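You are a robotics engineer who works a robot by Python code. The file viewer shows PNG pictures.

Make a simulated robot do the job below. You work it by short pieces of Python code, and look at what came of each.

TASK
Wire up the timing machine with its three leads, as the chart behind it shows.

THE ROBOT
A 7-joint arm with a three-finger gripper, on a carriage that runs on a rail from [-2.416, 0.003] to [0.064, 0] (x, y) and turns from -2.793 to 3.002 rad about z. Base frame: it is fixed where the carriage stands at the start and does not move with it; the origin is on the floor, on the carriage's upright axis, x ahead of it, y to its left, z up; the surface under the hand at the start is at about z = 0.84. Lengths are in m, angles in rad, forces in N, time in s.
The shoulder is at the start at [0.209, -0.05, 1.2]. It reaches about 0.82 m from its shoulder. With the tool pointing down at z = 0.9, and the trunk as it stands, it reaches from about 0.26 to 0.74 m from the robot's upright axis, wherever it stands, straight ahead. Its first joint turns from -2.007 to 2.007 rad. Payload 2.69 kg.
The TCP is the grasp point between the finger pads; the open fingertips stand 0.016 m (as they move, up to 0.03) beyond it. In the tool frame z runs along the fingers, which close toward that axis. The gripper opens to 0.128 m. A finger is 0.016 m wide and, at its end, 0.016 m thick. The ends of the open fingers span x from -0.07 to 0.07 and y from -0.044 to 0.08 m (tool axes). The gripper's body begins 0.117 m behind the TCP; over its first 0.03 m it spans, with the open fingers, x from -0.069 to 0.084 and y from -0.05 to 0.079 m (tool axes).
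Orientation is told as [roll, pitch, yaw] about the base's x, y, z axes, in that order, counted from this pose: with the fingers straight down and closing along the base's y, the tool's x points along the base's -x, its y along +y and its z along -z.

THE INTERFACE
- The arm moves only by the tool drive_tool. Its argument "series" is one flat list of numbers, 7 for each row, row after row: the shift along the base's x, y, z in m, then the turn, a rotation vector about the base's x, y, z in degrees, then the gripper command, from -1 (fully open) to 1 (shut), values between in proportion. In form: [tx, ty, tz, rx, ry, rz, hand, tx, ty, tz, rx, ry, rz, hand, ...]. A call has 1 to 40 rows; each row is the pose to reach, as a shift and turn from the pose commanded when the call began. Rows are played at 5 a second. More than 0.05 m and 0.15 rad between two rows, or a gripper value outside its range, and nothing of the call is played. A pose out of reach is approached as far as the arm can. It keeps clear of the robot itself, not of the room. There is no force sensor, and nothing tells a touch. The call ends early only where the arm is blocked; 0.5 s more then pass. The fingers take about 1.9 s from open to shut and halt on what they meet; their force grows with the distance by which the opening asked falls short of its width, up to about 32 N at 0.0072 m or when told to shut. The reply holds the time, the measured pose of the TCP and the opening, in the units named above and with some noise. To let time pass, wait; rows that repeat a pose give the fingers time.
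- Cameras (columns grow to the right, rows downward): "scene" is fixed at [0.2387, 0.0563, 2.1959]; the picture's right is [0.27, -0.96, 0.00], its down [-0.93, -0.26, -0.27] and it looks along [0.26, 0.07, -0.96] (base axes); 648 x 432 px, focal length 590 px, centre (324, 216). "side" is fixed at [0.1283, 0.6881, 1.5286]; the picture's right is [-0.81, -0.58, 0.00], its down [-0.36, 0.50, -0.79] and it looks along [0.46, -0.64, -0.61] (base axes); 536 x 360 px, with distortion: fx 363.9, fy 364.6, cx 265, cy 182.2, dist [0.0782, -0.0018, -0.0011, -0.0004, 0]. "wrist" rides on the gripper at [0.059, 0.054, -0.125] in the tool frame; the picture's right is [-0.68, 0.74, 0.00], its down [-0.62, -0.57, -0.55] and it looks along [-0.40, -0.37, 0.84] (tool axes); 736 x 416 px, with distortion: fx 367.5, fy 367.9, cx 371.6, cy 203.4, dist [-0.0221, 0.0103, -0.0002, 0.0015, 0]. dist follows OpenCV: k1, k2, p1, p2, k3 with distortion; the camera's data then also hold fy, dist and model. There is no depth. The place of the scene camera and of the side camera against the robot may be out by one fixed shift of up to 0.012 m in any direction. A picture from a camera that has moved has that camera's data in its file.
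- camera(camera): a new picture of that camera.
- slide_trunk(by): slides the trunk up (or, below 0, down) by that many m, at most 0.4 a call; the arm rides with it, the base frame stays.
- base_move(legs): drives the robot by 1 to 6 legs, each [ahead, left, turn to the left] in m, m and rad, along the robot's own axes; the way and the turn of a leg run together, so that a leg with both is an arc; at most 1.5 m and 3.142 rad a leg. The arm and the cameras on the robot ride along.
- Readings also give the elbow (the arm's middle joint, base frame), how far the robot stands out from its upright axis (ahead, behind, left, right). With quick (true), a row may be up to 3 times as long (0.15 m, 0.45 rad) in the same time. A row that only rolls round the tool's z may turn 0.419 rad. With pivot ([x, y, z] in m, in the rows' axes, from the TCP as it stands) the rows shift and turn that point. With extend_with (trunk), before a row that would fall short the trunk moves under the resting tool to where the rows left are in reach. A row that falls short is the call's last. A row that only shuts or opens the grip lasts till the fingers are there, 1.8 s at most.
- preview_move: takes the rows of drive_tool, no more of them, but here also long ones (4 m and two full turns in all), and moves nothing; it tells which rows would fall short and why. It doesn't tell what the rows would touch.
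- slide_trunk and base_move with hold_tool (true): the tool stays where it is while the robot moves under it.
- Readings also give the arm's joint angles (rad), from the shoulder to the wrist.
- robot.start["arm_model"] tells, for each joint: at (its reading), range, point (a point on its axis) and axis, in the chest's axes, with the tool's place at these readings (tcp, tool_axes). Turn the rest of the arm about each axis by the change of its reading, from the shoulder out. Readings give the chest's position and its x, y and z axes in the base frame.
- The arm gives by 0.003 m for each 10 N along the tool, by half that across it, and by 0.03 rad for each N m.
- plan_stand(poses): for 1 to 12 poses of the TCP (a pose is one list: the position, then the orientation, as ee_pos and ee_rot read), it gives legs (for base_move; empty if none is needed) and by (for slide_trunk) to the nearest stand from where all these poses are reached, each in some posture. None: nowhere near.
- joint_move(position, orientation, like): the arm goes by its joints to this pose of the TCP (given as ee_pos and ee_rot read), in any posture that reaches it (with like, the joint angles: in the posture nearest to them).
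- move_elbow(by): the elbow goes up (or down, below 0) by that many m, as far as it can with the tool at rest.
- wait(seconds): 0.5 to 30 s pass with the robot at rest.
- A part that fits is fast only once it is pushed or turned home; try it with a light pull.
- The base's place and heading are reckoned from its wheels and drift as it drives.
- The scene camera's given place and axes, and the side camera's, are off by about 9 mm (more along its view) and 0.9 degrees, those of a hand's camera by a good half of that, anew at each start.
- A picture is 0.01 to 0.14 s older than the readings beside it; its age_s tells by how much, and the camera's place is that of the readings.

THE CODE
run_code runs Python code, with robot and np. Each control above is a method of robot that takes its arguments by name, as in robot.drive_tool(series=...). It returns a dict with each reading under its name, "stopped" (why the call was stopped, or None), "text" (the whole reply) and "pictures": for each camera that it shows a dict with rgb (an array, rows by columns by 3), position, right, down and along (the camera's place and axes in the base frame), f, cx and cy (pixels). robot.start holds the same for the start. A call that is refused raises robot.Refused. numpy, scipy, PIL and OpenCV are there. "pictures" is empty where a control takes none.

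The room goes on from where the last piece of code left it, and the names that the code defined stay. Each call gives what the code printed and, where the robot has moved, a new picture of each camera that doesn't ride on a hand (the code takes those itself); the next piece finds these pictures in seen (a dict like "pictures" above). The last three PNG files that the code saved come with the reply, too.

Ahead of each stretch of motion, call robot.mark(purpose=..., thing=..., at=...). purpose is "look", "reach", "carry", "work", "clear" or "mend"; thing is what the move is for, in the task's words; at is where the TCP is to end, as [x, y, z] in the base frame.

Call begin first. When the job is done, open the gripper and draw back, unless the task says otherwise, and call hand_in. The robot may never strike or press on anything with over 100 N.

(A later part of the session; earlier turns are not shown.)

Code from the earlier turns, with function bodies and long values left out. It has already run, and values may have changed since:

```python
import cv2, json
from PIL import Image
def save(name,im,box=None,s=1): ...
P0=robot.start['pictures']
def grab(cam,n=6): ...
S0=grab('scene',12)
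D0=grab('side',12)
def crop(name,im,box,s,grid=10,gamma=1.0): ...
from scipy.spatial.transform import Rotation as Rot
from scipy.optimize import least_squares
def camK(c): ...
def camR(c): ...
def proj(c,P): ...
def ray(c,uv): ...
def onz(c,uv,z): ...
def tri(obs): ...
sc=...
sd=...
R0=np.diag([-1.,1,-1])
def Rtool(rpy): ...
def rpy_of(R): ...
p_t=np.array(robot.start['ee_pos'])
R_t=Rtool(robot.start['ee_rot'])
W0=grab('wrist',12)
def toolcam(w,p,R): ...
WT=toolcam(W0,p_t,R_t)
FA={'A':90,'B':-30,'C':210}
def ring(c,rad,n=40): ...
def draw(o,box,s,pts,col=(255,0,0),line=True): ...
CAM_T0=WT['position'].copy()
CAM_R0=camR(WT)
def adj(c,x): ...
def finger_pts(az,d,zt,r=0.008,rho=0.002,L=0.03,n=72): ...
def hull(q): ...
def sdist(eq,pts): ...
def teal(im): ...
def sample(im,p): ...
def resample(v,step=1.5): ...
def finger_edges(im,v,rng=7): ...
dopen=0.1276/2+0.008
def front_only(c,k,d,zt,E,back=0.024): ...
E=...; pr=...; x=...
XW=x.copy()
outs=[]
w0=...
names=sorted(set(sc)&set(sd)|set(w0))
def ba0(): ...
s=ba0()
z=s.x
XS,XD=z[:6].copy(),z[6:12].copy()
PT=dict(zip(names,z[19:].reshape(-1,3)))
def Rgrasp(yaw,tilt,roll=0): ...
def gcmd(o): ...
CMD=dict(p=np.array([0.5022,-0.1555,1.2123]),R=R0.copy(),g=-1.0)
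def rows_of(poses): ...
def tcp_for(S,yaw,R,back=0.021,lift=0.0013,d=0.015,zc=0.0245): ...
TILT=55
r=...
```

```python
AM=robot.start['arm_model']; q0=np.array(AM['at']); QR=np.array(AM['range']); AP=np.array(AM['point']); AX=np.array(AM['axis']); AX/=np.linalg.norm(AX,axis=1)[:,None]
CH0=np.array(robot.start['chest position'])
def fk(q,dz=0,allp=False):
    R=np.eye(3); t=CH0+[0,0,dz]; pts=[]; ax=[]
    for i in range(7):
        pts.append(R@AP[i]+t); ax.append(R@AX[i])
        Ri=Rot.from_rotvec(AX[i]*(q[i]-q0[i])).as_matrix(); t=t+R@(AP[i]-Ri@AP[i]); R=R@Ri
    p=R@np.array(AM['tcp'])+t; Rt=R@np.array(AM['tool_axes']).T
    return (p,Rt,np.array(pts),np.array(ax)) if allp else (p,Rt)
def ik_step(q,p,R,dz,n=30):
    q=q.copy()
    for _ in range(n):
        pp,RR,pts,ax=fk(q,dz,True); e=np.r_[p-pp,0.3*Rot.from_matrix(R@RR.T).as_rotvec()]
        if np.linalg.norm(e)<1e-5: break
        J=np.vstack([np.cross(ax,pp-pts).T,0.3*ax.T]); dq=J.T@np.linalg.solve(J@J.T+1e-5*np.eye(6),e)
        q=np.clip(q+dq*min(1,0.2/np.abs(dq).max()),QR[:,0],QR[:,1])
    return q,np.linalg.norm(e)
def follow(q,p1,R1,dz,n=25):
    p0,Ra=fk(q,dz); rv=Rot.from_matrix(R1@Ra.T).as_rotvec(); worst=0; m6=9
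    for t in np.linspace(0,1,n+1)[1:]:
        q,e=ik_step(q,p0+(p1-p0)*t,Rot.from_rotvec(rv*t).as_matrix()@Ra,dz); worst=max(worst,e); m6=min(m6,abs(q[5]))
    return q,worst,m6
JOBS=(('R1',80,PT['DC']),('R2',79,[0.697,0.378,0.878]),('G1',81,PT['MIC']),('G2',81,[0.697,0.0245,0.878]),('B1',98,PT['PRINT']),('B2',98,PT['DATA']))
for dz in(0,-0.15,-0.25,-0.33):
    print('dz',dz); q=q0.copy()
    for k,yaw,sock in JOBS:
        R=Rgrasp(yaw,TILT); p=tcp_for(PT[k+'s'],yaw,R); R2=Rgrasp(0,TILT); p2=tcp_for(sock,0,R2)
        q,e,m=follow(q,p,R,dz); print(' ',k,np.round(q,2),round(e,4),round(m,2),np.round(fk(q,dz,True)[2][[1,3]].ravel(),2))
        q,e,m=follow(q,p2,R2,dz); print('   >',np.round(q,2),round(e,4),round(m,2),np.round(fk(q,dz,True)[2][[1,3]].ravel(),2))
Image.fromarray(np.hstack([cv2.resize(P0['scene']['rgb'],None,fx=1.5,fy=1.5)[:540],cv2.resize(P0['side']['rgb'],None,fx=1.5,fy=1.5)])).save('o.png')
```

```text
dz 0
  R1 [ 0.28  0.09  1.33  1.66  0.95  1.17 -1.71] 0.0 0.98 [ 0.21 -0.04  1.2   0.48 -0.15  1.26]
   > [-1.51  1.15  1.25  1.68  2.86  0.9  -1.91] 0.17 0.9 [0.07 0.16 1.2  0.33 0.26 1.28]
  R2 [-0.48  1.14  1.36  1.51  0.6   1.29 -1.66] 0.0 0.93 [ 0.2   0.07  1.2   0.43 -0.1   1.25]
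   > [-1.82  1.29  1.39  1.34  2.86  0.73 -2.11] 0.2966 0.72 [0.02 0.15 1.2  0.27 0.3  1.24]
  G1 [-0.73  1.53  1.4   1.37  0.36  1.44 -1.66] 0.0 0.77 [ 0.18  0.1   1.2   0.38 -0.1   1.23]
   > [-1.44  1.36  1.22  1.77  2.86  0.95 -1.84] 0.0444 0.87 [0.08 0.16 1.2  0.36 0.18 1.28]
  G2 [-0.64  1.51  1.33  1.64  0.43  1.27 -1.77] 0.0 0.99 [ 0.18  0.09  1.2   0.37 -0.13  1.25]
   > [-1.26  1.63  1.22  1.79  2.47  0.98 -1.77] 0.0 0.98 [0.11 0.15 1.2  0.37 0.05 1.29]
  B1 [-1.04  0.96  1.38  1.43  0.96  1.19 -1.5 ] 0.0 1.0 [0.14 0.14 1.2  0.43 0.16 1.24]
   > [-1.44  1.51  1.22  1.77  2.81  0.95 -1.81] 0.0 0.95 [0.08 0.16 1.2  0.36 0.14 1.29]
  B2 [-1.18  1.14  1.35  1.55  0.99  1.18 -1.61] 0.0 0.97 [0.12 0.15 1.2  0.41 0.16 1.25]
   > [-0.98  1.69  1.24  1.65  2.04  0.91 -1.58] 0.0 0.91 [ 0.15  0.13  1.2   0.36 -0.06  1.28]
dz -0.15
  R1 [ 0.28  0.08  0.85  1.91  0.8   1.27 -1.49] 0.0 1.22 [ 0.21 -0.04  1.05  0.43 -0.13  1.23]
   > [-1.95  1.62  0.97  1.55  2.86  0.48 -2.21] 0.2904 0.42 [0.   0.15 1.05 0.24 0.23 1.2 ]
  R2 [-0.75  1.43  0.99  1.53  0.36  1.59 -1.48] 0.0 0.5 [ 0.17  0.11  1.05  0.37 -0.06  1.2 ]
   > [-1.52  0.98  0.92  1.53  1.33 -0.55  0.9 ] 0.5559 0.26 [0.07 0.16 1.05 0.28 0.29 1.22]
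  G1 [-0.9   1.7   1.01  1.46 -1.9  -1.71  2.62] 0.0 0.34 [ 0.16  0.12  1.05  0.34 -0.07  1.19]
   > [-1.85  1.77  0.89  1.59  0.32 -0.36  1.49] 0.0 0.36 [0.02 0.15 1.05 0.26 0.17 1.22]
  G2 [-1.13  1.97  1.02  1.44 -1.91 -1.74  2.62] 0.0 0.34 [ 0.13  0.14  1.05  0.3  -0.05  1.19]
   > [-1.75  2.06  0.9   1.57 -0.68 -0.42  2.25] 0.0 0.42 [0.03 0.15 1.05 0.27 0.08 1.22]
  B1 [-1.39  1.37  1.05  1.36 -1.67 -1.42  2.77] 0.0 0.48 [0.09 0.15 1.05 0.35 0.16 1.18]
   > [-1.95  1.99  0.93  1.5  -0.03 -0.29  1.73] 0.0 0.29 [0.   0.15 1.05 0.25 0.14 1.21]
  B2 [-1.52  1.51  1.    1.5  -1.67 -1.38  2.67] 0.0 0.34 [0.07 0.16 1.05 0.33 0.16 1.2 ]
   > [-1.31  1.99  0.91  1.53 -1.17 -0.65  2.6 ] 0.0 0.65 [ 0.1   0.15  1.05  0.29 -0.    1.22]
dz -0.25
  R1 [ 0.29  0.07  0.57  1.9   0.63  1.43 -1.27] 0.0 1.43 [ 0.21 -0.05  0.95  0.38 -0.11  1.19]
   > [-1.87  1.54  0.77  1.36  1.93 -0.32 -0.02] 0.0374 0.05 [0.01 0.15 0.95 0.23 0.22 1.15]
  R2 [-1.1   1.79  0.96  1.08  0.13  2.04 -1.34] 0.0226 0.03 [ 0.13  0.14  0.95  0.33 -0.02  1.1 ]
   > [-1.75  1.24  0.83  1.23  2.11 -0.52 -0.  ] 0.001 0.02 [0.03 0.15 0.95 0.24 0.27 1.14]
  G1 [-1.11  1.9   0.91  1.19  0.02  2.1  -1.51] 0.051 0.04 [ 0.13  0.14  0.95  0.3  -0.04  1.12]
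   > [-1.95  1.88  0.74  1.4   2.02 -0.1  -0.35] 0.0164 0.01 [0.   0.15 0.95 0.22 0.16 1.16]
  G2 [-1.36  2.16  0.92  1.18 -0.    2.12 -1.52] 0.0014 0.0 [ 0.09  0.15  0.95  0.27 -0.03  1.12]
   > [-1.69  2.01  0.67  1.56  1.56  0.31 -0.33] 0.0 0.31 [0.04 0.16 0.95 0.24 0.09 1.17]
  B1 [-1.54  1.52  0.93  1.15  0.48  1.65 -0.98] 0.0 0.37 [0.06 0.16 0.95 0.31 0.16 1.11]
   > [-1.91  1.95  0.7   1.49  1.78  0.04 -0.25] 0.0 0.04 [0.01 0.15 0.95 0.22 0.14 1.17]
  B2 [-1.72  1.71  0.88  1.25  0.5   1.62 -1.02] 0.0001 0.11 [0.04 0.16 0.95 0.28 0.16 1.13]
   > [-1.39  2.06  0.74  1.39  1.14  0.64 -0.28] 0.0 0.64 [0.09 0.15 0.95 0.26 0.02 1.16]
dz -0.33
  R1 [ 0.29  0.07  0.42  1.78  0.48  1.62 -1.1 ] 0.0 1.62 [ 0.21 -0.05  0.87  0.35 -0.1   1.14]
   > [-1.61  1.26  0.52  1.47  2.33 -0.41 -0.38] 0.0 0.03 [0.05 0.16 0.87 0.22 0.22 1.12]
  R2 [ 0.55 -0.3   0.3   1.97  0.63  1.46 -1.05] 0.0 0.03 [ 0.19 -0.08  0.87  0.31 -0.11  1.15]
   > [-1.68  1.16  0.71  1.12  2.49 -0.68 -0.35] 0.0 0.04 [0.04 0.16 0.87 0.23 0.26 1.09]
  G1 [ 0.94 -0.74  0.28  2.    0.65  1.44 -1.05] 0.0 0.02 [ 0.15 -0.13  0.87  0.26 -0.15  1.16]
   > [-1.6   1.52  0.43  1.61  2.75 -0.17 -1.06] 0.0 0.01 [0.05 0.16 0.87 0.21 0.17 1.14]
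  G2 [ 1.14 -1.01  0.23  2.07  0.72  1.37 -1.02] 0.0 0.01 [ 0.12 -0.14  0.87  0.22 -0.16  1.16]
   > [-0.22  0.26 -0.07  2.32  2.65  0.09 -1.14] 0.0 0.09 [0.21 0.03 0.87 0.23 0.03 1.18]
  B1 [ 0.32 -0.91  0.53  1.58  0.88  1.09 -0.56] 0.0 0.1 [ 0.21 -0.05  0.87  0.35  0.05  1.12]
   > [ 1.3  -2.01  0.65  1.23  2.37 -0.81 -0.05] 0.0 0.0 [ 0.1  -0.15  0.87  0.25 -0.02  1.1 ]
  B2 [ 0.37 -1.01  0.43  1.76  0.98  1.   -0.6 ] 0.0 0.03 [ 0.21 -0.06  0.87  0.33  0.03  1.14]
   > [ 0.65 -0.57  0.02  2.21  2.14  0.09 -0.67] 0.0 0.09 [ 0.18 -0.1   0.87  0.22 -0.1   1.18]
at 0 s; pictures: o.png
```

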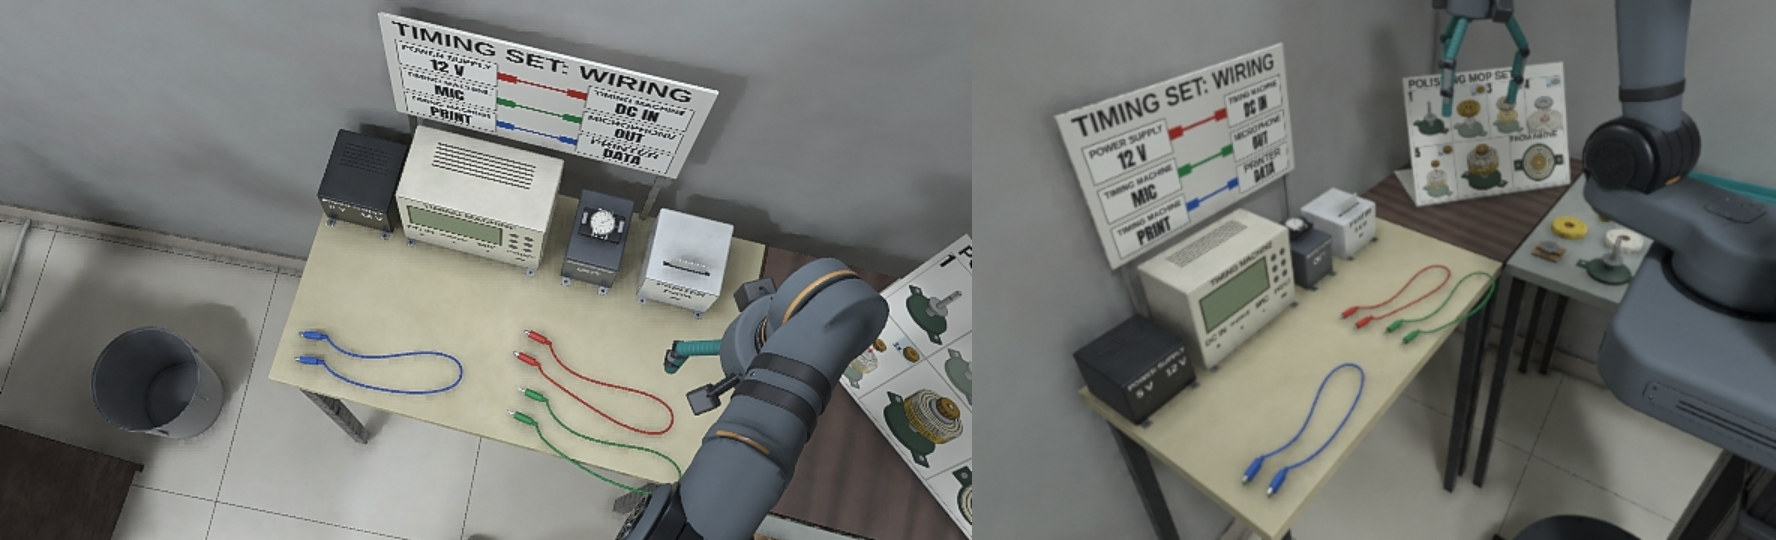

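```python
for tilt in(55,48):
  for dz in(0.1,0,-0.08):
    print('tilt',tilt,'dz',dz)
    R=Rgrasp(80,tilt); p=tcp_for(PT['R1s'],80,R)+[0,0,.08]
    q,e=ik_step(np.array([-0.3,0.8,1.2,1.6,-1.6,-1.2,2.6]),p,R,dz,100); print(np.round(q,2),e)
    for k,yaw,sock in JOBS:
        R=Rgrasp(yaw,tilt); p=tcp_for(PT[k+'s'],yaw,R); R2=Rgrasp(0,tilt); p2=tcp_for(sock,0,R2)
        q,e,m=follow(q,p,R,dz); s1=f'{k} {np.round(q,2)} {e:.3f} {m:.2f}'
        q,e,m=follow(q,p2,R2,dz); print('  ',s1,'  >',np.round(q,2),round(e,3),round(m,2))
```

```text
tilt 55 dz 0.1
[-0.24  0.8   1.44  1.4  -1.76 -1.29  2.25] 1.2190946960988539e-08
   R1 [-0.14  0.68  1.72  1.12 -1.74 -1.29  2.25] 0.000 1.28   > [-1.37  0.98  1.59  1.36  0.7  -0.91  1.7 ] 0.0 0.91
   R2 [-0.25  0.86  1.68  1.3  -1.75 -1.21  2.08] 0.000 0.95   > [-1.33  0.74  1.65  1.11  1.04 -0.77  1.43] 0.0 0.77
   G1 [-0.28  1.04  1.66  1.38 -1.89 -1.2   2.  ] 0.000 0.80   > [-1.35  1.26  1.55  1.52  0.38 -1.04  1.84] 0.0 1.04
   G2 [-0.35  1.18  1.64  1.51 -1.94 -1.12  1.87] 0.000 1.08   > [-1.09  1.45  1.54  1.61 -0.05 -1.14  1.88] 0.0 1.09
   B1 [-0.79  0.64  1.69  1.21 -1.41 -1.15  2.17] 0.000 1.12   > [-1.3   1.35  1.55  1.57  0.24 -1.1   1.87] 0.0 1.1
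   B2 [-0.9   0.79  1.66  1.38 -1.36 -1.13  2.  ] 0.000 1.12   > [-0.74  1.46  1.55  1.53 -0.46 -1.07  1.91] 0.0 1.07
tilt 55 dz 0
[-0.28  0.85  1.13  1.62 -1.78 -1.36  2.36] 1.3851471996759436e-07
   R1 [-0.25  0.81  1.37  1.46 -1.76 -1.3   2.26] 0.000 1.30   > [-1.42  1.05  1.25  1.64  0.69 -0.86  1.66] 0.0 0.86
   R2 [-0.35  0.98  1.34  1.62 -1.78 -1.24  2.11] 0.000 0.90   > [-1.41  0.83  1.31  1.42  1.03 -0.75  1.39] 0.0 0.75
   G1 [-0.38  1.16  1.32  1.67 -1.92 -1.23  2.05] 0.000 0.77   > [-1.4   1.32  1.22  1.8   0.36 -0.97  1.81] 0.0 0.97
   G2 [-0.45  1.3   1.3   1.79 -1.97 -1.16  1.93] 0.000 1.02   > [-1.15  1.51  1.2   1.88 -0.1  -1.06  1.88] 0.0 1.06
   B1 [-0.88  0.76  1.35  1.55 -1.44 -1.16  2.18] 0.000 1.09   > [-1.35  1.41  1.21  1.84  0.2  -1.02  1.85] 0.0 1.02
   B2 [-0.98  0.9   1.32  1.7  -1.4  -1.14  2.03] 0.000 1.05   > [-0.8   1.52  1.21  1.8  -0.52 -1.01  1.96] 0.0 1.01
tilt 55 dz -0.08
[-0.27  0.84  0.89  1.71 -1.79 -1.46  2.52] 7.646400012041951e-09
   R1 [-0.27  0.84  1.12  1.62 -1.78 -1.36  2.35] 0.000 1.36   > [-1.43  1.06  1.    1.78  0.72 -0.74  1.54] 0.0 0.74
   R2 [-0.39  1.03  1.08  1.77 -1.81 -1.31  2.23] 0.000 0.76   > [-1.42  0.85  1.07  1.56  1.11 -0.67  1.24] 0.0 0.66
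   G1 [-0.45  1.24  1.07  1.8  -1.95 -1.34  2.19] 0.000 0.67   > [-1.44  1.36  0.96  1.91  0.32 -0.8   1.74] 0.0 0.8
   G2 [-0.54  1.4   1.05  1.9  -2.   -1.29  2.09] 0.000 0.85   > [-1.2   1.57  0.94  1.98 -0.21 -0.89  1.92] 0.0 0.89
   B1 [-0.94  0.84  1.1   1.68 -1.51 -1.19  2.32] 0.000 0.92   > [-1.41  1.47  0.96  1.94  0.13 -0.83  1.81] 0.0 0.83
   B2 [-1.05  0.98  1.06  1.83 -1.49 -1.17  2.19] 0.000 0.86   > [-0.86  1.58  0.96  1.89 -0.67 -0.89  2.08] 0.0 0.89
tilt 48 dz 0.1
[-0.31  0.83  1.34  1.49 -1.83 -1.14  2.23] 3.1254584675271747e-09
   R1 [-0.24  0.74  1.61  1.25 -1.8  -1.12  2.2 ] 0.000 1.12   > [-1.39  1.03  1.52  1.32  0.68 -0.65  1.54] 0.0 0.65
   R2 [-0.38  0.96  1.58  1.4  -1.8  -1.07  2.05] 0.000 0.67   > [-1.3   0.73  1.58  1.11  1.13 -0.58  1.21] 0.0 0.57
   G1 [-0.47  1.21  1.57  1.43 -1.95 -1.08  2.01] 0.000 0.57   > [-1.47  1.39  1.5   1.4   0.28 -0.69  1.72] 0.0 0.69
   G2 [-0.58  1.39  1.55  1.53 -1.99 -1.02  1.91] 0.000 0.73   > [-1.25  1.6   1.48  1.47 -0.22 -0.77  1.87] 0.0 0.77
   B1 [-0.94  0.77  1.61  1.25 -1.52 -1.01  2.22] 0.000 0.80   > [-1.45  1.51  1.49  1.42  0.1  -0.71  1.78] 0.0 0.71
   B2 [-1.08  0.95  1.58  1.39 -1.47 -1.    2.07] 0.000 0.74   > [-0.9   1.58  1.49  1.4  -0.67 -0.77  2.02] 0.0 0.77
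tilt 48 dz 0
[-0.33  0.86  1.03  1.68 -1.87 -1.23  2.38] 5.839769306740922e-07
   R1 [-0.31  0.84  1.28  1.54 -1.83 -1.16  2.25] 0.000 1.16   > [-1.43  1.08  1.2   1.57  0.71 -0.58  1.45] 0.0 0.58
   R2 [-0.46  1.06  1.25  1.66 -1.84 -1.11  2.14] 0.000 0.59   > [-1.36  0.81  1.25  1.39  1.17 -0.55  1.12] 0.0 0.51
   G1 [-0.57  1.32  1.25  1.67 -1.99 -1.15  2.11] 0.000 0.51   > [-1.54  1.46  1.18  1.62  0.26 -0.58  1.67] 0.0 0.58
   G2 [-0.7   1.51  1.23  1.75 -2.03 -1.11  2.03] 0.000 0.61   > [-1.33  1.67  1.17  1.68 -0.32 -0.65  1.92] 0.0 0.65
   B1 [-1.04  0.9   1.28  1.51 -1.59 -1.04  2.3 ] 0.000 0.69   > [-1.54  1.6   1.18  1.62  0.05 -0.58  1.76] 0.0 0.58
   B2 [-1.18  1.07  1.25  1.64 -1.55 -1.02  2.17] 0.000 0.61   > [-0.97  1.65  1.18  1.61 -0.79 -0.69  2.14] 0.0 0.69
tilt 48 dz -0.08
[-0.3   0.82  0.81  1.74 -1.89 -1.35  2.57] 3.205113285304848e-08
   R1 [-0.32  0.85  1.03  1.68 -1.86 -1.23  2.38] 0.000 1.23   > [-1.43  1.07  0.96  1.69  0.83 -0.47  1.26] 0.0 0.45
   R2 [-0.51  1.11  1.    1.77 -1.89 -1.21  2.29] 0.000 0.44   > [-1.33  0.76  1.02  1.53  1.35 -0.5   0.9 ] 0.0 0.36
   G1 [-0.63  1.39  1.01  1.76 -2.02 -1.27  2.27] 0.000 0.36   > [-1.61  1.54  0.97  1.66  0.26 -0.38  1.56] 0.0 0.38
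   G2 [-0.81  1.62  1.    1.8  -2.06 -1.27  2.23] 0.000 0.39   > [-1.4   1.74  0.95  1.72 -0.54 -0.48  2.08] 0.0 0.48
   B1 [-1.12  1.    1.06  1.6  -1.68 -1.11  2.48] 0.000 0.53   > [-1.68  1.74  0.99  1.6  -0.07 -0.33  1.76] 0.0 0.33
   B2 [-1.28  1.19  1.02  1.71 -1.66 -1.09  2.39] 0.000 0.37   > [-1.02  1.7   0.96  1.67 -1.05 -0.6   2.38] 0.0 0.6
at 0 s; pictures: none, as the robot has not moved
```

```python
SC=adj(S0,XS); SD=adj(D0,XD)
for n,a,b in(('chartTL',(252.5,8),(55,76.5)),('chartTR',(478.8,60.5),(206.5,28.5)),('chartBL',(265,73.5),(93.5,179.5)),('chartBR',(451,118.5),(215,112)),('tmBackL',(278.5,83.5),(110,178))):
    print(n,*tri([(SC,a),(SD,b)]))
R=Rgrasp(80,TILT); pg=tcp_for(PT['R1s'],80,R)
for off in([0,0,.10],[-.01,-.06,.12],[-.02,-.10,.18],[-.04,-.10,.25]):
  for qi in([-0.28,0.85,1.13,1.62,-1.78,-1.36,2.36],[0.3,0.1,1.0,1.62,-1.78,-1.36,2.36]):
    p=pg+off; q1,e=ik_step(np.array(qi),p,R,0,100); print(off,np.round(q1,2))
    T=np.array([fk(q0+(q1-q0)*t)[0] for t in np.linspace(0,1,11)])
    u=(T[-1]-T[0])/np.linalg.norm(T[-1]-T[0]); dd=np.linalg.norm(np.cross(T-T[0],u),axis=1)
    print('  maxdev',dd.max().round(3),' '.join(str(np.round(t,2)) for t in T[2:10]))
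```

```text
chartTL [0.8257 0.3562 1.2563] [array([-0.2, -0.4]), array([0.4, 0.2])]
chartTR [ 0.8248 -0.0617  1.2587] [array([0., 0.]), array([-0., -0.])]
chartBL [0.824  0.3558 1.0171] [array([0. , 0.1]), array([-0.1, -0. ])]
chartBR [ 0.8222 -0.0627  1.0206] [array([0.1, 0.2]), array([-0.1, -0.1])]
tmBackL [0.8141 0.3229 1.0057] [array([0., 0.]), array([-0., -0.])]
[0, 0, 0.1] [-0.28  0.85  1.07  1.65 -1.79 -1.38  2.39]
  maxdev 0.296 [ 0.59 -0.29  1.18] [ 0.64 -0.33  1.18] [ 0.7  -0.33  1.16] [ 0.75 -0.3   1.14] [ 0.78 -0.24  1.1 ] [ 0.78 -0.17  1.05] [ 0.74 -0.09  1.01] [ 0.68 -0.01  0.98]
[0, 0, 0.1] [ 0.25  0.14  1.    1.86 -1.61 -1.22  2.22]
  maxdev 0.275 [ 0.58 -0.28  1.17] [ 0.63 -0.31  1.16] [ 0.68 -0.31  1.14] [ 0.72 -0.29  1.11] [ 0.75 -0.23  1.07] [ 0.75 -0.16  1.03] [ 0.72 -0.08  0.99] [ 0.67 -0.01  0.97]
[-0.01, -0.06, 0.12] [-0.16  0.83  1.03  1.59 -1.85 -1.5   2.48]
  maxdev 0.308 [ 0.59 -0.31  1.19] [ 0.64 -0.35  1.19] [ 0.7  -0.36  1.19] [ 0.75 -0.33  1.16] [ 0.78 -0.28  1.13] [ 0.78 -0.21  1.08] [ 0.74 -0.13  1.04] [ 0.67 -0.06  1.  ]
[-0.01, -0.06, 0.12] [ 0.34  0.16  0.96  1.81 -1.73 -1.32  2.33]
  maxdev 0.289 [ 0.58 -0.3   1.18] [ 0.63 -0.34  1.17] [ 0.68 -0.35  1.16] [ 0.72 -0.32  1.13] [ 0.75 -0.28  1.1 ] [ 0.75 -0.21  1.06] [ 0.72 -0.13  1.02] [ 0.66 -0.06  0.99]
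[-0.02, -0.1, 0.18] [-0.06  0.8   0.89  1.58 -1.86 -1.66  2.63]
  maxdev 0.315 [ 0.59 -0.32  1.21] [ 0.65 -0.36  1.22] [ 0.71 -0.37  1.23] [ 0.76 -0.35  1.22] [ 0.78 -0.29  1.19] [ 0.78 -0.23  1.15] [ 0.74 -0.15  1.1 ] [ 0.67 -0.09  1.07]
[-0.02, -0.1, 0.18] [ 0.41  0.17  0.81  1.79 -1.79 -1.47  2.52]
  maxdev 0.298 [ 0.58 -0.32  1.2 ] [ 0.63 -0.36  1.2 ] [ 0.69 -0.37  1.2 ] [ 0.73 -0.34  1.19] [ 0.76 -0.29  1.16] [ 0.76 -0.23  1.12] [ 0.73 -0.16  1.09] [ 0.66 -0.09  1.06]
[-0.04, -0.1, 0.25] [-0.04  0.81  0.69  1.66 -1.83 -1.81  2.77]
  maxdev 0.302 [ 0.59 -0.33  1.23] [ 0.65 -0.36  1.25] [ 0.71 -0.37  1.27] [ 0.75 -0.34  1.27] [ 0.78 -0.28  1.25] [ 0.77 -0.21  1.22] [ 0.73 -0.14  1.17] [ 0.65 -0.08  1.14]
[-0.04, -0.1, 0.25] [ 0.43  0.17  0.6   1.85 -1.79 -1.6   2.69]
  maxdev 0.285 [ 0.58 -0.32  1.22] [ 0.63 -0.36  1.23] [ 0.69 -0.36  1.25] [ 0.73 -0.33  1.24] [ 0.76 -0.28  1.23] [ 0.75 -0.21  1.2 ] [ 0.72 -0.14  1.16] [ 0.64 -0.08  1.13]
at 0 s; pictures: none, as the robot has not moved
```

```python
from scipy.optimize import minimize
Rg=Rgrasp(80,TILT); plook=pg+np.array([-0.005,-0.03,0.06])
def pathT(q1,n=13): return np.array([fk(q0+(q1-q0)*t)[0] for t in np.linspace(0,1,n)])
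def dev(T):
    u=(T[-1]-T[0])/np.linalg.norm(T[-1]-T[0]); return np.linalg.norm(np.cross(T-T[0],u),axis=1).max()
def cost(q1):
    T=pathT(q1); p,R=fk(q1)
    L=np.linalg.norm(np.diff(T,axis=0),axis=1).sum()+np.linalg.norm(p-plook)
    return L+0.12*np.linalg.norm(Rot.from_matrix(R@Rg.T).as_rotvec())+0.05*np.abs(q1-q0)[:2].sum()+30*max(0,dev(T)-0.15)**2+30*max(0,0.97-T[:,2].min())**2+30*max(0,T[:,0].max()-0.64)**2
b=[tuple(r) for r in QR]; b[5]=(-1.3,-0.55); b[4]=(-2.0,-0.8); b[3]=(1,2.35)
for j6 in(-0.5,-0.7,-0.9):
    b[5]=(-1.3,j6)
    s=minimize(cost,[0.2,0.1,0.7,2.2,-1.5,j6,2.0],bounds=b); q1=s.x; T=pathT(q1); p,R=fk(q1)
    print(np.round(q1,2),s.fun,dev(T),p,rpy_of(R),np.degrees(np.linalg.norm(Rot.from_matrix(R@Rg.T).as_rotvec())))
    print(' '.join(str(np.round(t,2)) for t in T[::2])); print(follow(q1,plook,Rg,0))
```

```text
[ 0.33 -0.24  0.65  2.35 -0.8  -0.5   1.34] 0.5771175851539517 0.13636190004291604 [0.5893 0.0098 0.9595] [ 0.4528 -0.2809 -0.4144] 37.331582411829515
[ 0.5  -0.16  1.21] [ 0.53 -0.2   1.16] [ 0.57 -0.22  1.11] [ 0.6  -0.2   1.07] [ 0.62 -0.16  1.02] [ 0.62 -0.08  0.98] [0.59 0.01 0.96]
(array([ 0.5172, -0.1701,  1.137 ,  1.763 , -1.5689, -1.198 ,  2.1797]), np.float64(5.617057144690368e-07), np.float64(0.5189493431129928))
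[ 0.33 -0.14  0.72  2.35 -0.8  -0.7   1.36] 0.6005759716549839 0.15579430107703418 [0.5971 0.0112 0.9582] [ 0.5854 -0.2846 -0.4519] 32.68362764858095
[ 0.5  -0.16  1.21] [ 0.53 -0.21  1.16] [ 0.57 -0.23  1.11] [ 0.61 -0.22  1.06] [ 0.63 -0.17  1.01] [ 0.63 -0.09  0.97] [0.6  0.01 0.96]
(array([ 0.5014, -0.1476,  1.1365,  1.7651, -1.5737, -1.1992,  2.1778]), np.float64(1.2696346542229547e-07), np.float64(0.7088347553024187))
[ 0.33 -0.04  0.8   2.35 -0.8  -0.9   1.37] 0.6438412566343968 0.1749015302357976 [0.6023 0.0078 0.9605] [ 0.7216 -0.2918 -0.5   ] 29.711832154076635
[ 0.5  -0.16  1.21] [ 0.54 -0.22  1.15] [ 0.58 -0.25  1.1 ] [ 0.62 -0.24  1.05] [ 0.64 -0.18  1.  ] [ 0.64 -0.09  0.97] [0.6  0.01 0.96]
(array([ 0.4815, -0.1191,  1.1359,  1.7674, -1.5801, -1.2009,  2.1757]), np.float64(8.338038572778598e-08), np.float64(0.8984637958472208))
at 0 s; pictures: none, as the robot has not moved
```

```python
q1=np.array([0.45,-0.25,0.63,2.38,-0.95,-0.65,1.5]); T=pathT(q1); p1,R1_=fk(q1)
print(dev(T),p1,rpy_of(R1_),' '.join(str(np.round(t,2)) for t in T[::2])); print(follow(q1,plook,Rg,0))
assert dev(T)<0.18 and T[:,2].min()>0.96 and T[:,0].max()<0.635
LOG=[]; VIEWS={}
def state(r):
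    LOG.append(r); p=np.array(r['ee_pos']); R=Rtool(r['ee_rot'])
    print('t',r['time'],'stopped',r['stopped'],'pos',p,'err mm',np.round((p-CMD['p'])*1000,2),'rot err deg',np.round(np.degrees(Rot.from_matrix(R@CMD['R'].T).as_rotvec()),2),'open',r['opening'],'q',r['joint angles'])
    return p,R
def snap(name,n=10):
    w=grab('wrist',n); Rc=camR(w); R=Rc@CAM_R0.T; p=w['position']-R@CAM_T0
    w['p'],w['R']=p,R; w['read']=LOG[-1] if LOG else robot.start; VIEWS[name]=w
    rd=w['read']; print(name,'cam-vs-reading mm',np.round((p-rd['ee_pos'])*1000,2),np.round(np.degrees(Rot.from_matrix(R@Rtool(rd['ee_rot']).T).as_rotvec()),3))
    return w
W0['p'],W0['R'],W0['read']=p_t,R_t,robot.start; VIEWS['w0']=W0
robot.mark(purpose='reach',thing='red lead, first plug',at=[float(v) for v in pg])
r=robot.joint_move(position=[float(v) for v in p1],orientation=[float(v) for v in rpy_of(R1_)],like=[float(v) for v in q1])
CMD['p'],CMD['R']=p1,R1_; print(r['text']); state(r)
w=snap('w1'); crop('w.png',w['rgb'],(0,0,736,416),2,grid=50)
```

```text
0.16297754573145457 [ 0.5785 -0.0086  0.9784] [ 0.5813 -0.2527 -0.4579] [ 0.5  -0.16  1.21] [ 0.53 -0.22  1.16] [ 0.56 -0.25  1.12] [ 0.6  -0.24  1.08] [ 0.63 -0.19  1.03] [ 0.62 -0.11  0.99] [ 0.58 -0.01  0.98]
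(array([ 0.5394, -0.2016,  1.1378,  1.7596, -1.5623, -1.1964,  2.183 ]), np.float64(1.437537342550012e-07), np.float64(0.6656127977194514))
time: 3.4
ee_pos: [0.5785, -0.0068, 0.9794]
ee_rot: [0.578, -0.253, -0.457]
opening: 0.1276
joint angles: [0.449, -0.25, 0.625, 2.386, -0.941, -0.649, 1.492]
elbow: [0.3934, -0.1073, 1.4334]
trunk travel left (down, up): [-0.837, 0.153]
robot x, y, heading: [0.0003, -0.0005, -0.002]
stands out: [0.641, 2.626, 0.231, 0.218]
chest position: [-0.001, -0.0001, 1.2199]
chest axes: [[1.0, 0.0, 0.0], [0.0, 1.0, 0.0], [0.0, 0.0, 1.0]]
t 3.4 stopped None pos [ 0.5785 -0.0068  0.9794] err mm [-0.03  1.81  0.97] rot err deg [-0.17  0.06  0.  ] open 0.1276 q [0.449, -0.25, 0.625, 2.386, -0.941, -0.649, 1.492]
w1 cam-vs-reading mm [-0.94 -0.84 -1.8 ] [ 0.056 -0.08  -0.215]
at 3 s; pictures: scene, side, w.png
```

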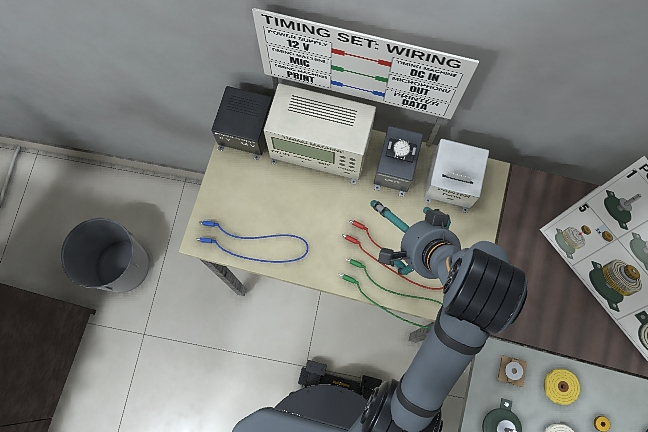

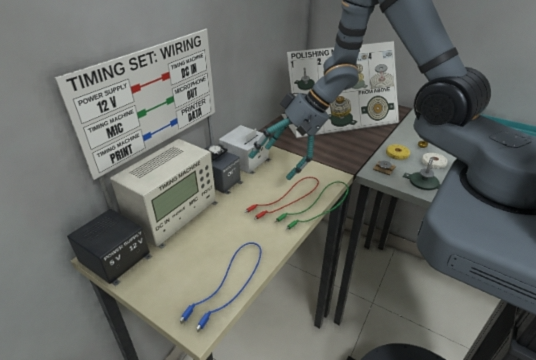

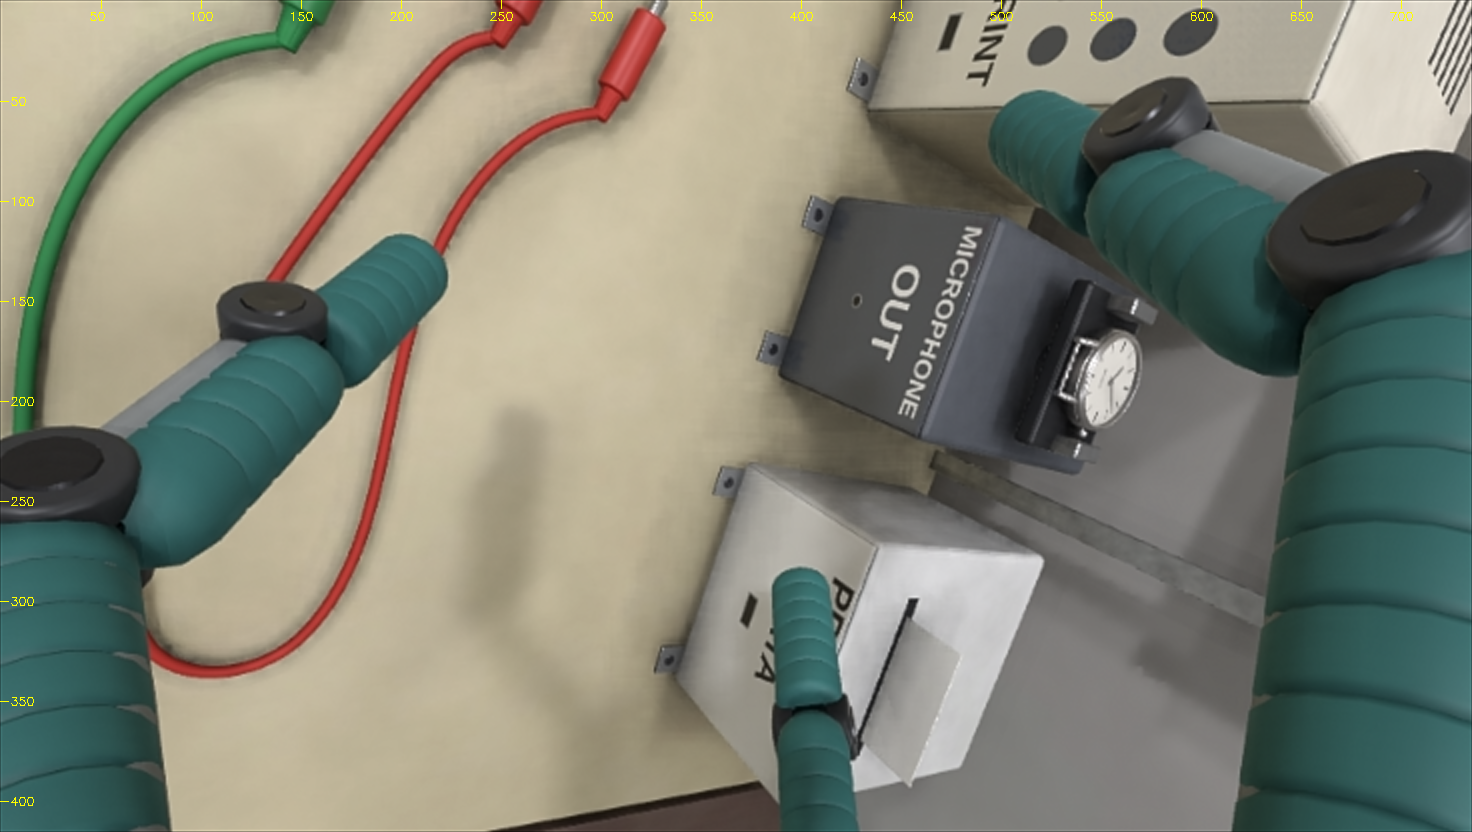

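```python
print(w['position'],w['along'])
w=snap('w1b'); print(w['position'],w['along'],w['age_s'])
print('fk',fk(np.array(LOG[-1]['joint angles']),-0.0002)[0], 'cam-derived',w['p'], 'told mount', w['position']-Rtool(LOG[-1]['ee_rot'])@np.array([0.059,0.054,-0.125]))
print('cam in tool now',Rtool(LOG[-1]['ee_rot']).T@(w['position']-LOG[-1]['ee_pos'])); print(Rtool(LOG[-1]['ee_rot']).T@camR(w))
print(np.abs(VIEWS['w1']['rgb']/VIEWS['w1']['rgb'].mean()-w['rgb']/w['rgb'].mean()).max())
pr_=robot.preview_move(series=[0,0,0,0,0,0,-1]); print(pr_['text'])
crop('a.png',w['rgb'],(120,0,360,80),6)
crop('b.png',w['rgb'],(310,0,510,350),4,grid=20)
```

```text
[0.4863 0.0136 1.0943] [ 0.6187 -0.1419 -0.7727]
w1b cam-vs-reading mm [-0.94 -0.84 -1.8 ] [ 0.056 -0.08  -0.215]
[0.4863 0.0136 1.0943] [ 0.6187 -0.1419 -0.7727] 0.014
fk [ 0.578  -0.0088  0.9791] cam-derived [ 0.5776 -0.0076  0.9776] told mount [ 0.5779 -0.0057  0.9791]
cam in tool now [ 0.0601  0.0546 -0.1246]
[[-0.6783 -0.6133 -0.4047]
 [ 0.7348 -0.5676 -0.3713]
 [-0.002  -0.5492  0.8357]]
0.013471707540623601
every row is in reach
at 3 s; pictures: scene, side, a.png, b.png
```

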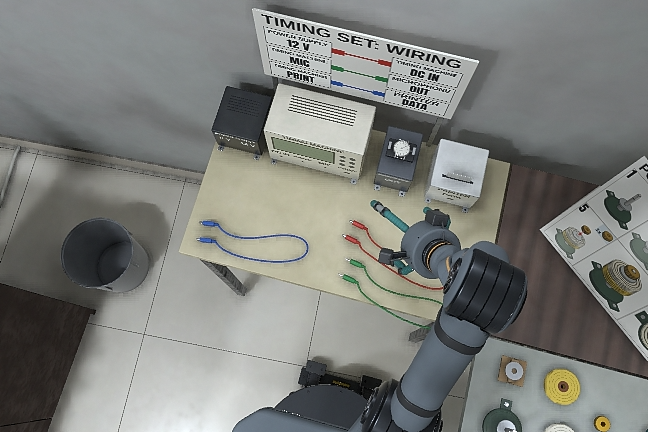

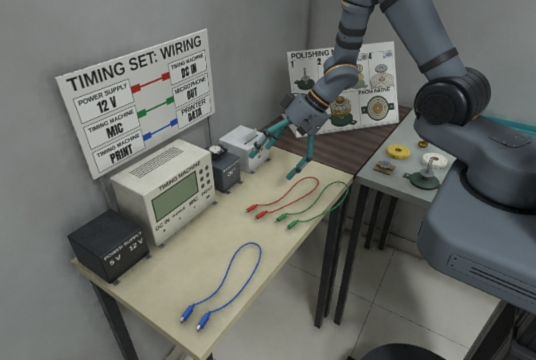

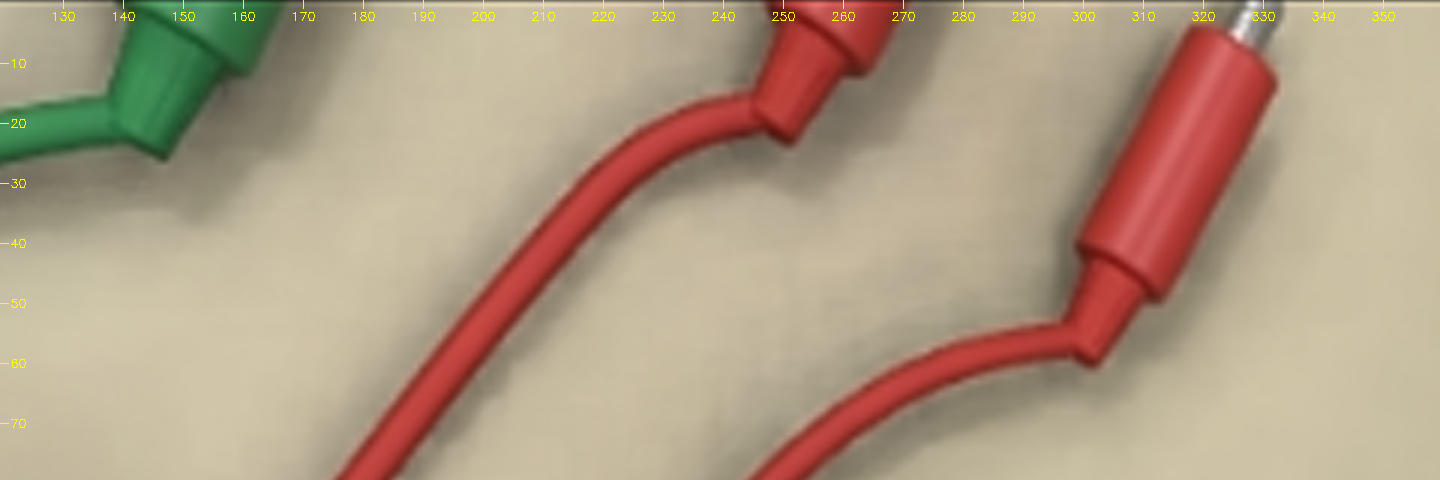

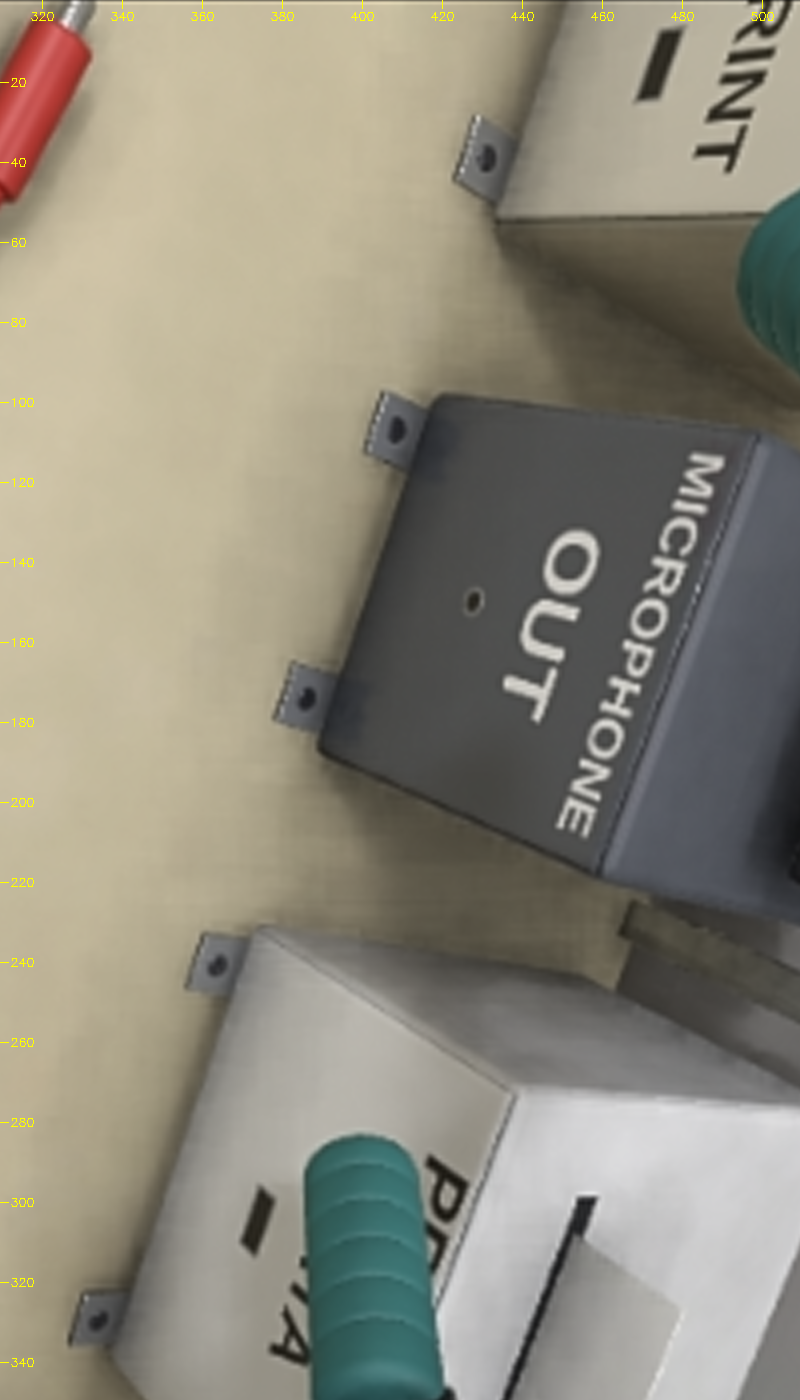

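```python
CT=adj(WT,XW)   # wrist camera in tool axes, fitted to the fingers
def wcam(p,R,ct=None):
    ct=ct or CT; c=dict(ct); c['position']=p+R@ct['position']
    for k in('right','down','along'): c[k]=R@ct[k]
    return c
def ztip(d): return 0.030-(0.07-np.sqrt(0.07**2-(d-0.030)**2))
def cyl(S,u,s0,s1,r0,r1=None,n=48):
    r1=r0 if r1 is None else r1
    u=np.asarray(u,float); a=np.cross(u,[0.01,0.02,1]); a/=np.linalg.norm(a); b=np.cross(u,a); t=np.linspace(0,2*np.pi,n)[:,None]; c=np.cos(t)*a+np.sin(t)*b
    return np.vstack([S+u*s0+r0*c,S+u*s1+r1*c])
def sim(tilt,off,d,back=0.021,pin=(0.0095,0.00275)):
    R=Rgrasp(0,tilt); S=np.zeros(3); p=tcp_for(S,0,R,back)+off; c=wcam(p,R); u=np.array([1.,0,0])
    box=(270,60,470,260); s=3; o=np.full((600,600,3),200,np.uint8)
    def fill(P,col): 
        v=hull(proj(c,P))[0]; q=np.round((v-box[:2])*s).astype(np.int32); cv2.fillPoly(o,[q],col); cv2.polylines(o,[q],True,(0,0,0))
    def fin(k): fill(p+finger_pts(FA[k],d,ztip(d),0.008,0.005,0.075)@R.T,(40,130,130))
    fin('C'); fill(cyl(S,u,0,pin[0],pin[1]),(250,250,250)); fill(cyl(S,u,-.028,0,.0055),(220,40,40)); fill(cyl(S,u,-.037,-.028,.0022,.0035),(200,30,30)); fin('A'); fin('B')
    cv2.putText(o,f'{tilt} {off} {d}',(5,20),0,0.6,(0,0,0)); return o
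Image.fromarray(np.vstack([np.hstack([sim(55,[-.03,0,.04],.019),sim(55,[-.015,0,.02],.019),sim(55,[0,0,0],.015)]),np.hstack([sim(48,[0,0,0],.015,.023),sim(62,[0,0,0],.015,.021),sim(55,[0,0,0],.015,.023,(0.014,0.00175))])])).save('s.png')
# plug size from this picture
c=wcam(*[VIEWS['w1'][k] for k in('p','R')]); zc=0.8426+0.0055
A=[onz(c,uv,zc) for uv in((317.8,3.8),(332.3,13),(298.6,40.3),(313,49.6),(299.8,58.6))]
print(np.array(A),np.linalg.norm(A[0]-A[1]),np.linalg.norm(A[0]-A[2]),np.linalg.norm(A[1]-A[3]),np.linalg.norm((A[2]+A[3])/2-A[4]))
```

```text
[[0.5851 0.091  0.8481]
 [0.5968 0.0905 0.8481]
 [0.5794 0.0641 0.8481]
 [0.5909 0.0627 0.8481]
 [0.5837 0.0535 0.8481]] 0.01175743121319558 0.02748659023935128 0.028391754471668956 0.00995970114679115
at 3 s; pictures: s.png
```

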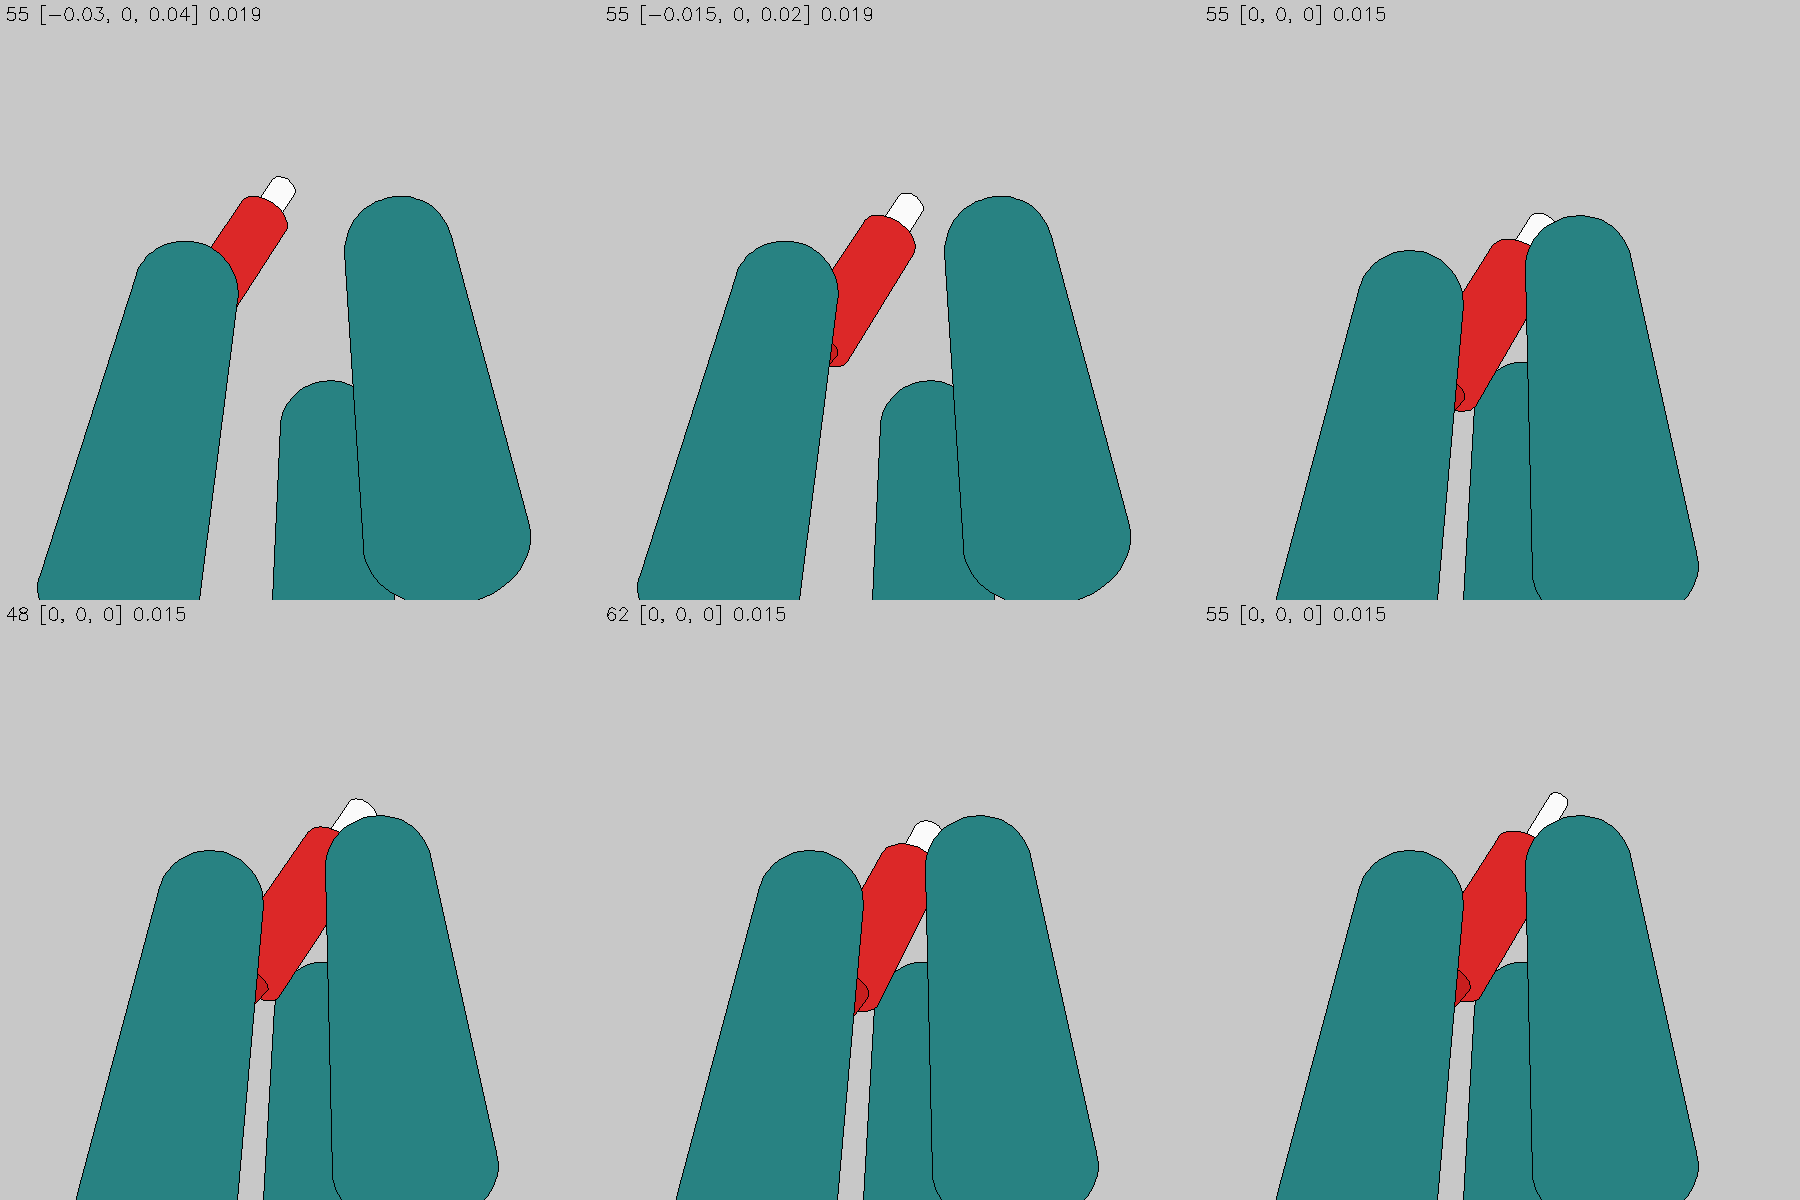

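```python
from scipy.interpolate import CubicSpline
from scipy.spatial.transform import Slerp
def drive(poses,**kw):
    r=robot.drive_tool(series=rows_of(poses),**kw)
    CMD['p'],CMD['R'],CMD['g']=np.array(poses[-1][0]),poses[-1][1],poses[-1][2]
    if r['stopped']: print('!!',r['text'])
    state(r); return r
def bez(P,t):
    P=[np.asarray(p,float) for p in P]
    while len(P)>1: P=[a*(1-t)+b*t for a,b in zip(P[:-1],P[1:])]
    return P[0]
def curve(ctrl,R1,g,step=0.03,rstep=0.12,nmin=2,start=None,rwin=(0,1),gat=0.0):
    "rows along a Bezier curve from the commanded pose, eased at both ends"
    p0,Ra,g0=start or (CMD['p'],CMD['R'],CMD['g']); P=[p0]+list(ctrl)
    tt=np.linspace(0,1,200); pts=np.array([bez(P,t) for t in tt]); s=np.r_[0,np.cumsum(np.linalg.norm(np.diff(pts,axis=0),axis=1))]
    rv=Rot.from_matrix(R1@Ra.T).as_rotvec()
    for n in range(nmin,41):
        u=np.linspace(0,1,n+1); e=0.35*u+0.65*(0.5-0.5*np.cos(np.pi*u))
        ps=np.array([bez(P,t) for t in np.interp(e*s[-1],s,tt)]) if s[-1]>1e-6 else np.array([p0]*(n+1))
        v=np.clip((u-rwin[0])/(rwin[1]-rwin[0]),0,1); a=0.6*v+0.4*(0.5-0.5*np.cos(np.pi*v))
        if np.linalg.norm(np.diff(ps,axis=0),axis=1).max()<=step and np.diff(a).max()*np.linalg.norm(rv)<=rstep: break
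    return [(ps[i],Rot.from_rotvec(rv*a[i]).as_matrix()@Ra,g if u[i]>=gat else g0) for i in range(1,n+1)]
def fwd(yaw): y=np.radians(yaw); return np.array([np.cos(y),np.sin(y),0])
UP=np.array([0,0,1.])
S=np.array([0.5905,0.0905,0.8486]); yaw=79.5; Rg=Rgrasp(yaw,TILT); pg=tcp_for(S,yaw,Rg,0.021)
pl=pg-0.022*fwd(yaw)+0.030*UP
rows=curve([pl],Rg,gcmd(0.024),step=0.014,nmin=10); print(len(rows)); print(robot.preview_move(series=rows_of(rows))['text'])
drive(rows)
w=snap('w2'); crop('w.png',w['rgb'],(0,0,736,416),2,grid=50); crop('a.png',w['rgb'],(270,60,470,260),5)
```

```text
10
every row is in reach
t 5.6 stopped None pos [0.5788 0.0338 0.9003] err mm [-0.99  1.08  0.2 ] rot err deg [-0.18  0.27 -0.16] open 0.0239 q [0.52, -0.199, 1.225, 1.728, -1.515, -1.166, 2.117]
w2 cam-vs-reading mm [ 2.01 -1.   -1.22] [-0.02  -0.116 -0.048]
at 6 s; pictures: scene, side, w.png, a.png
```

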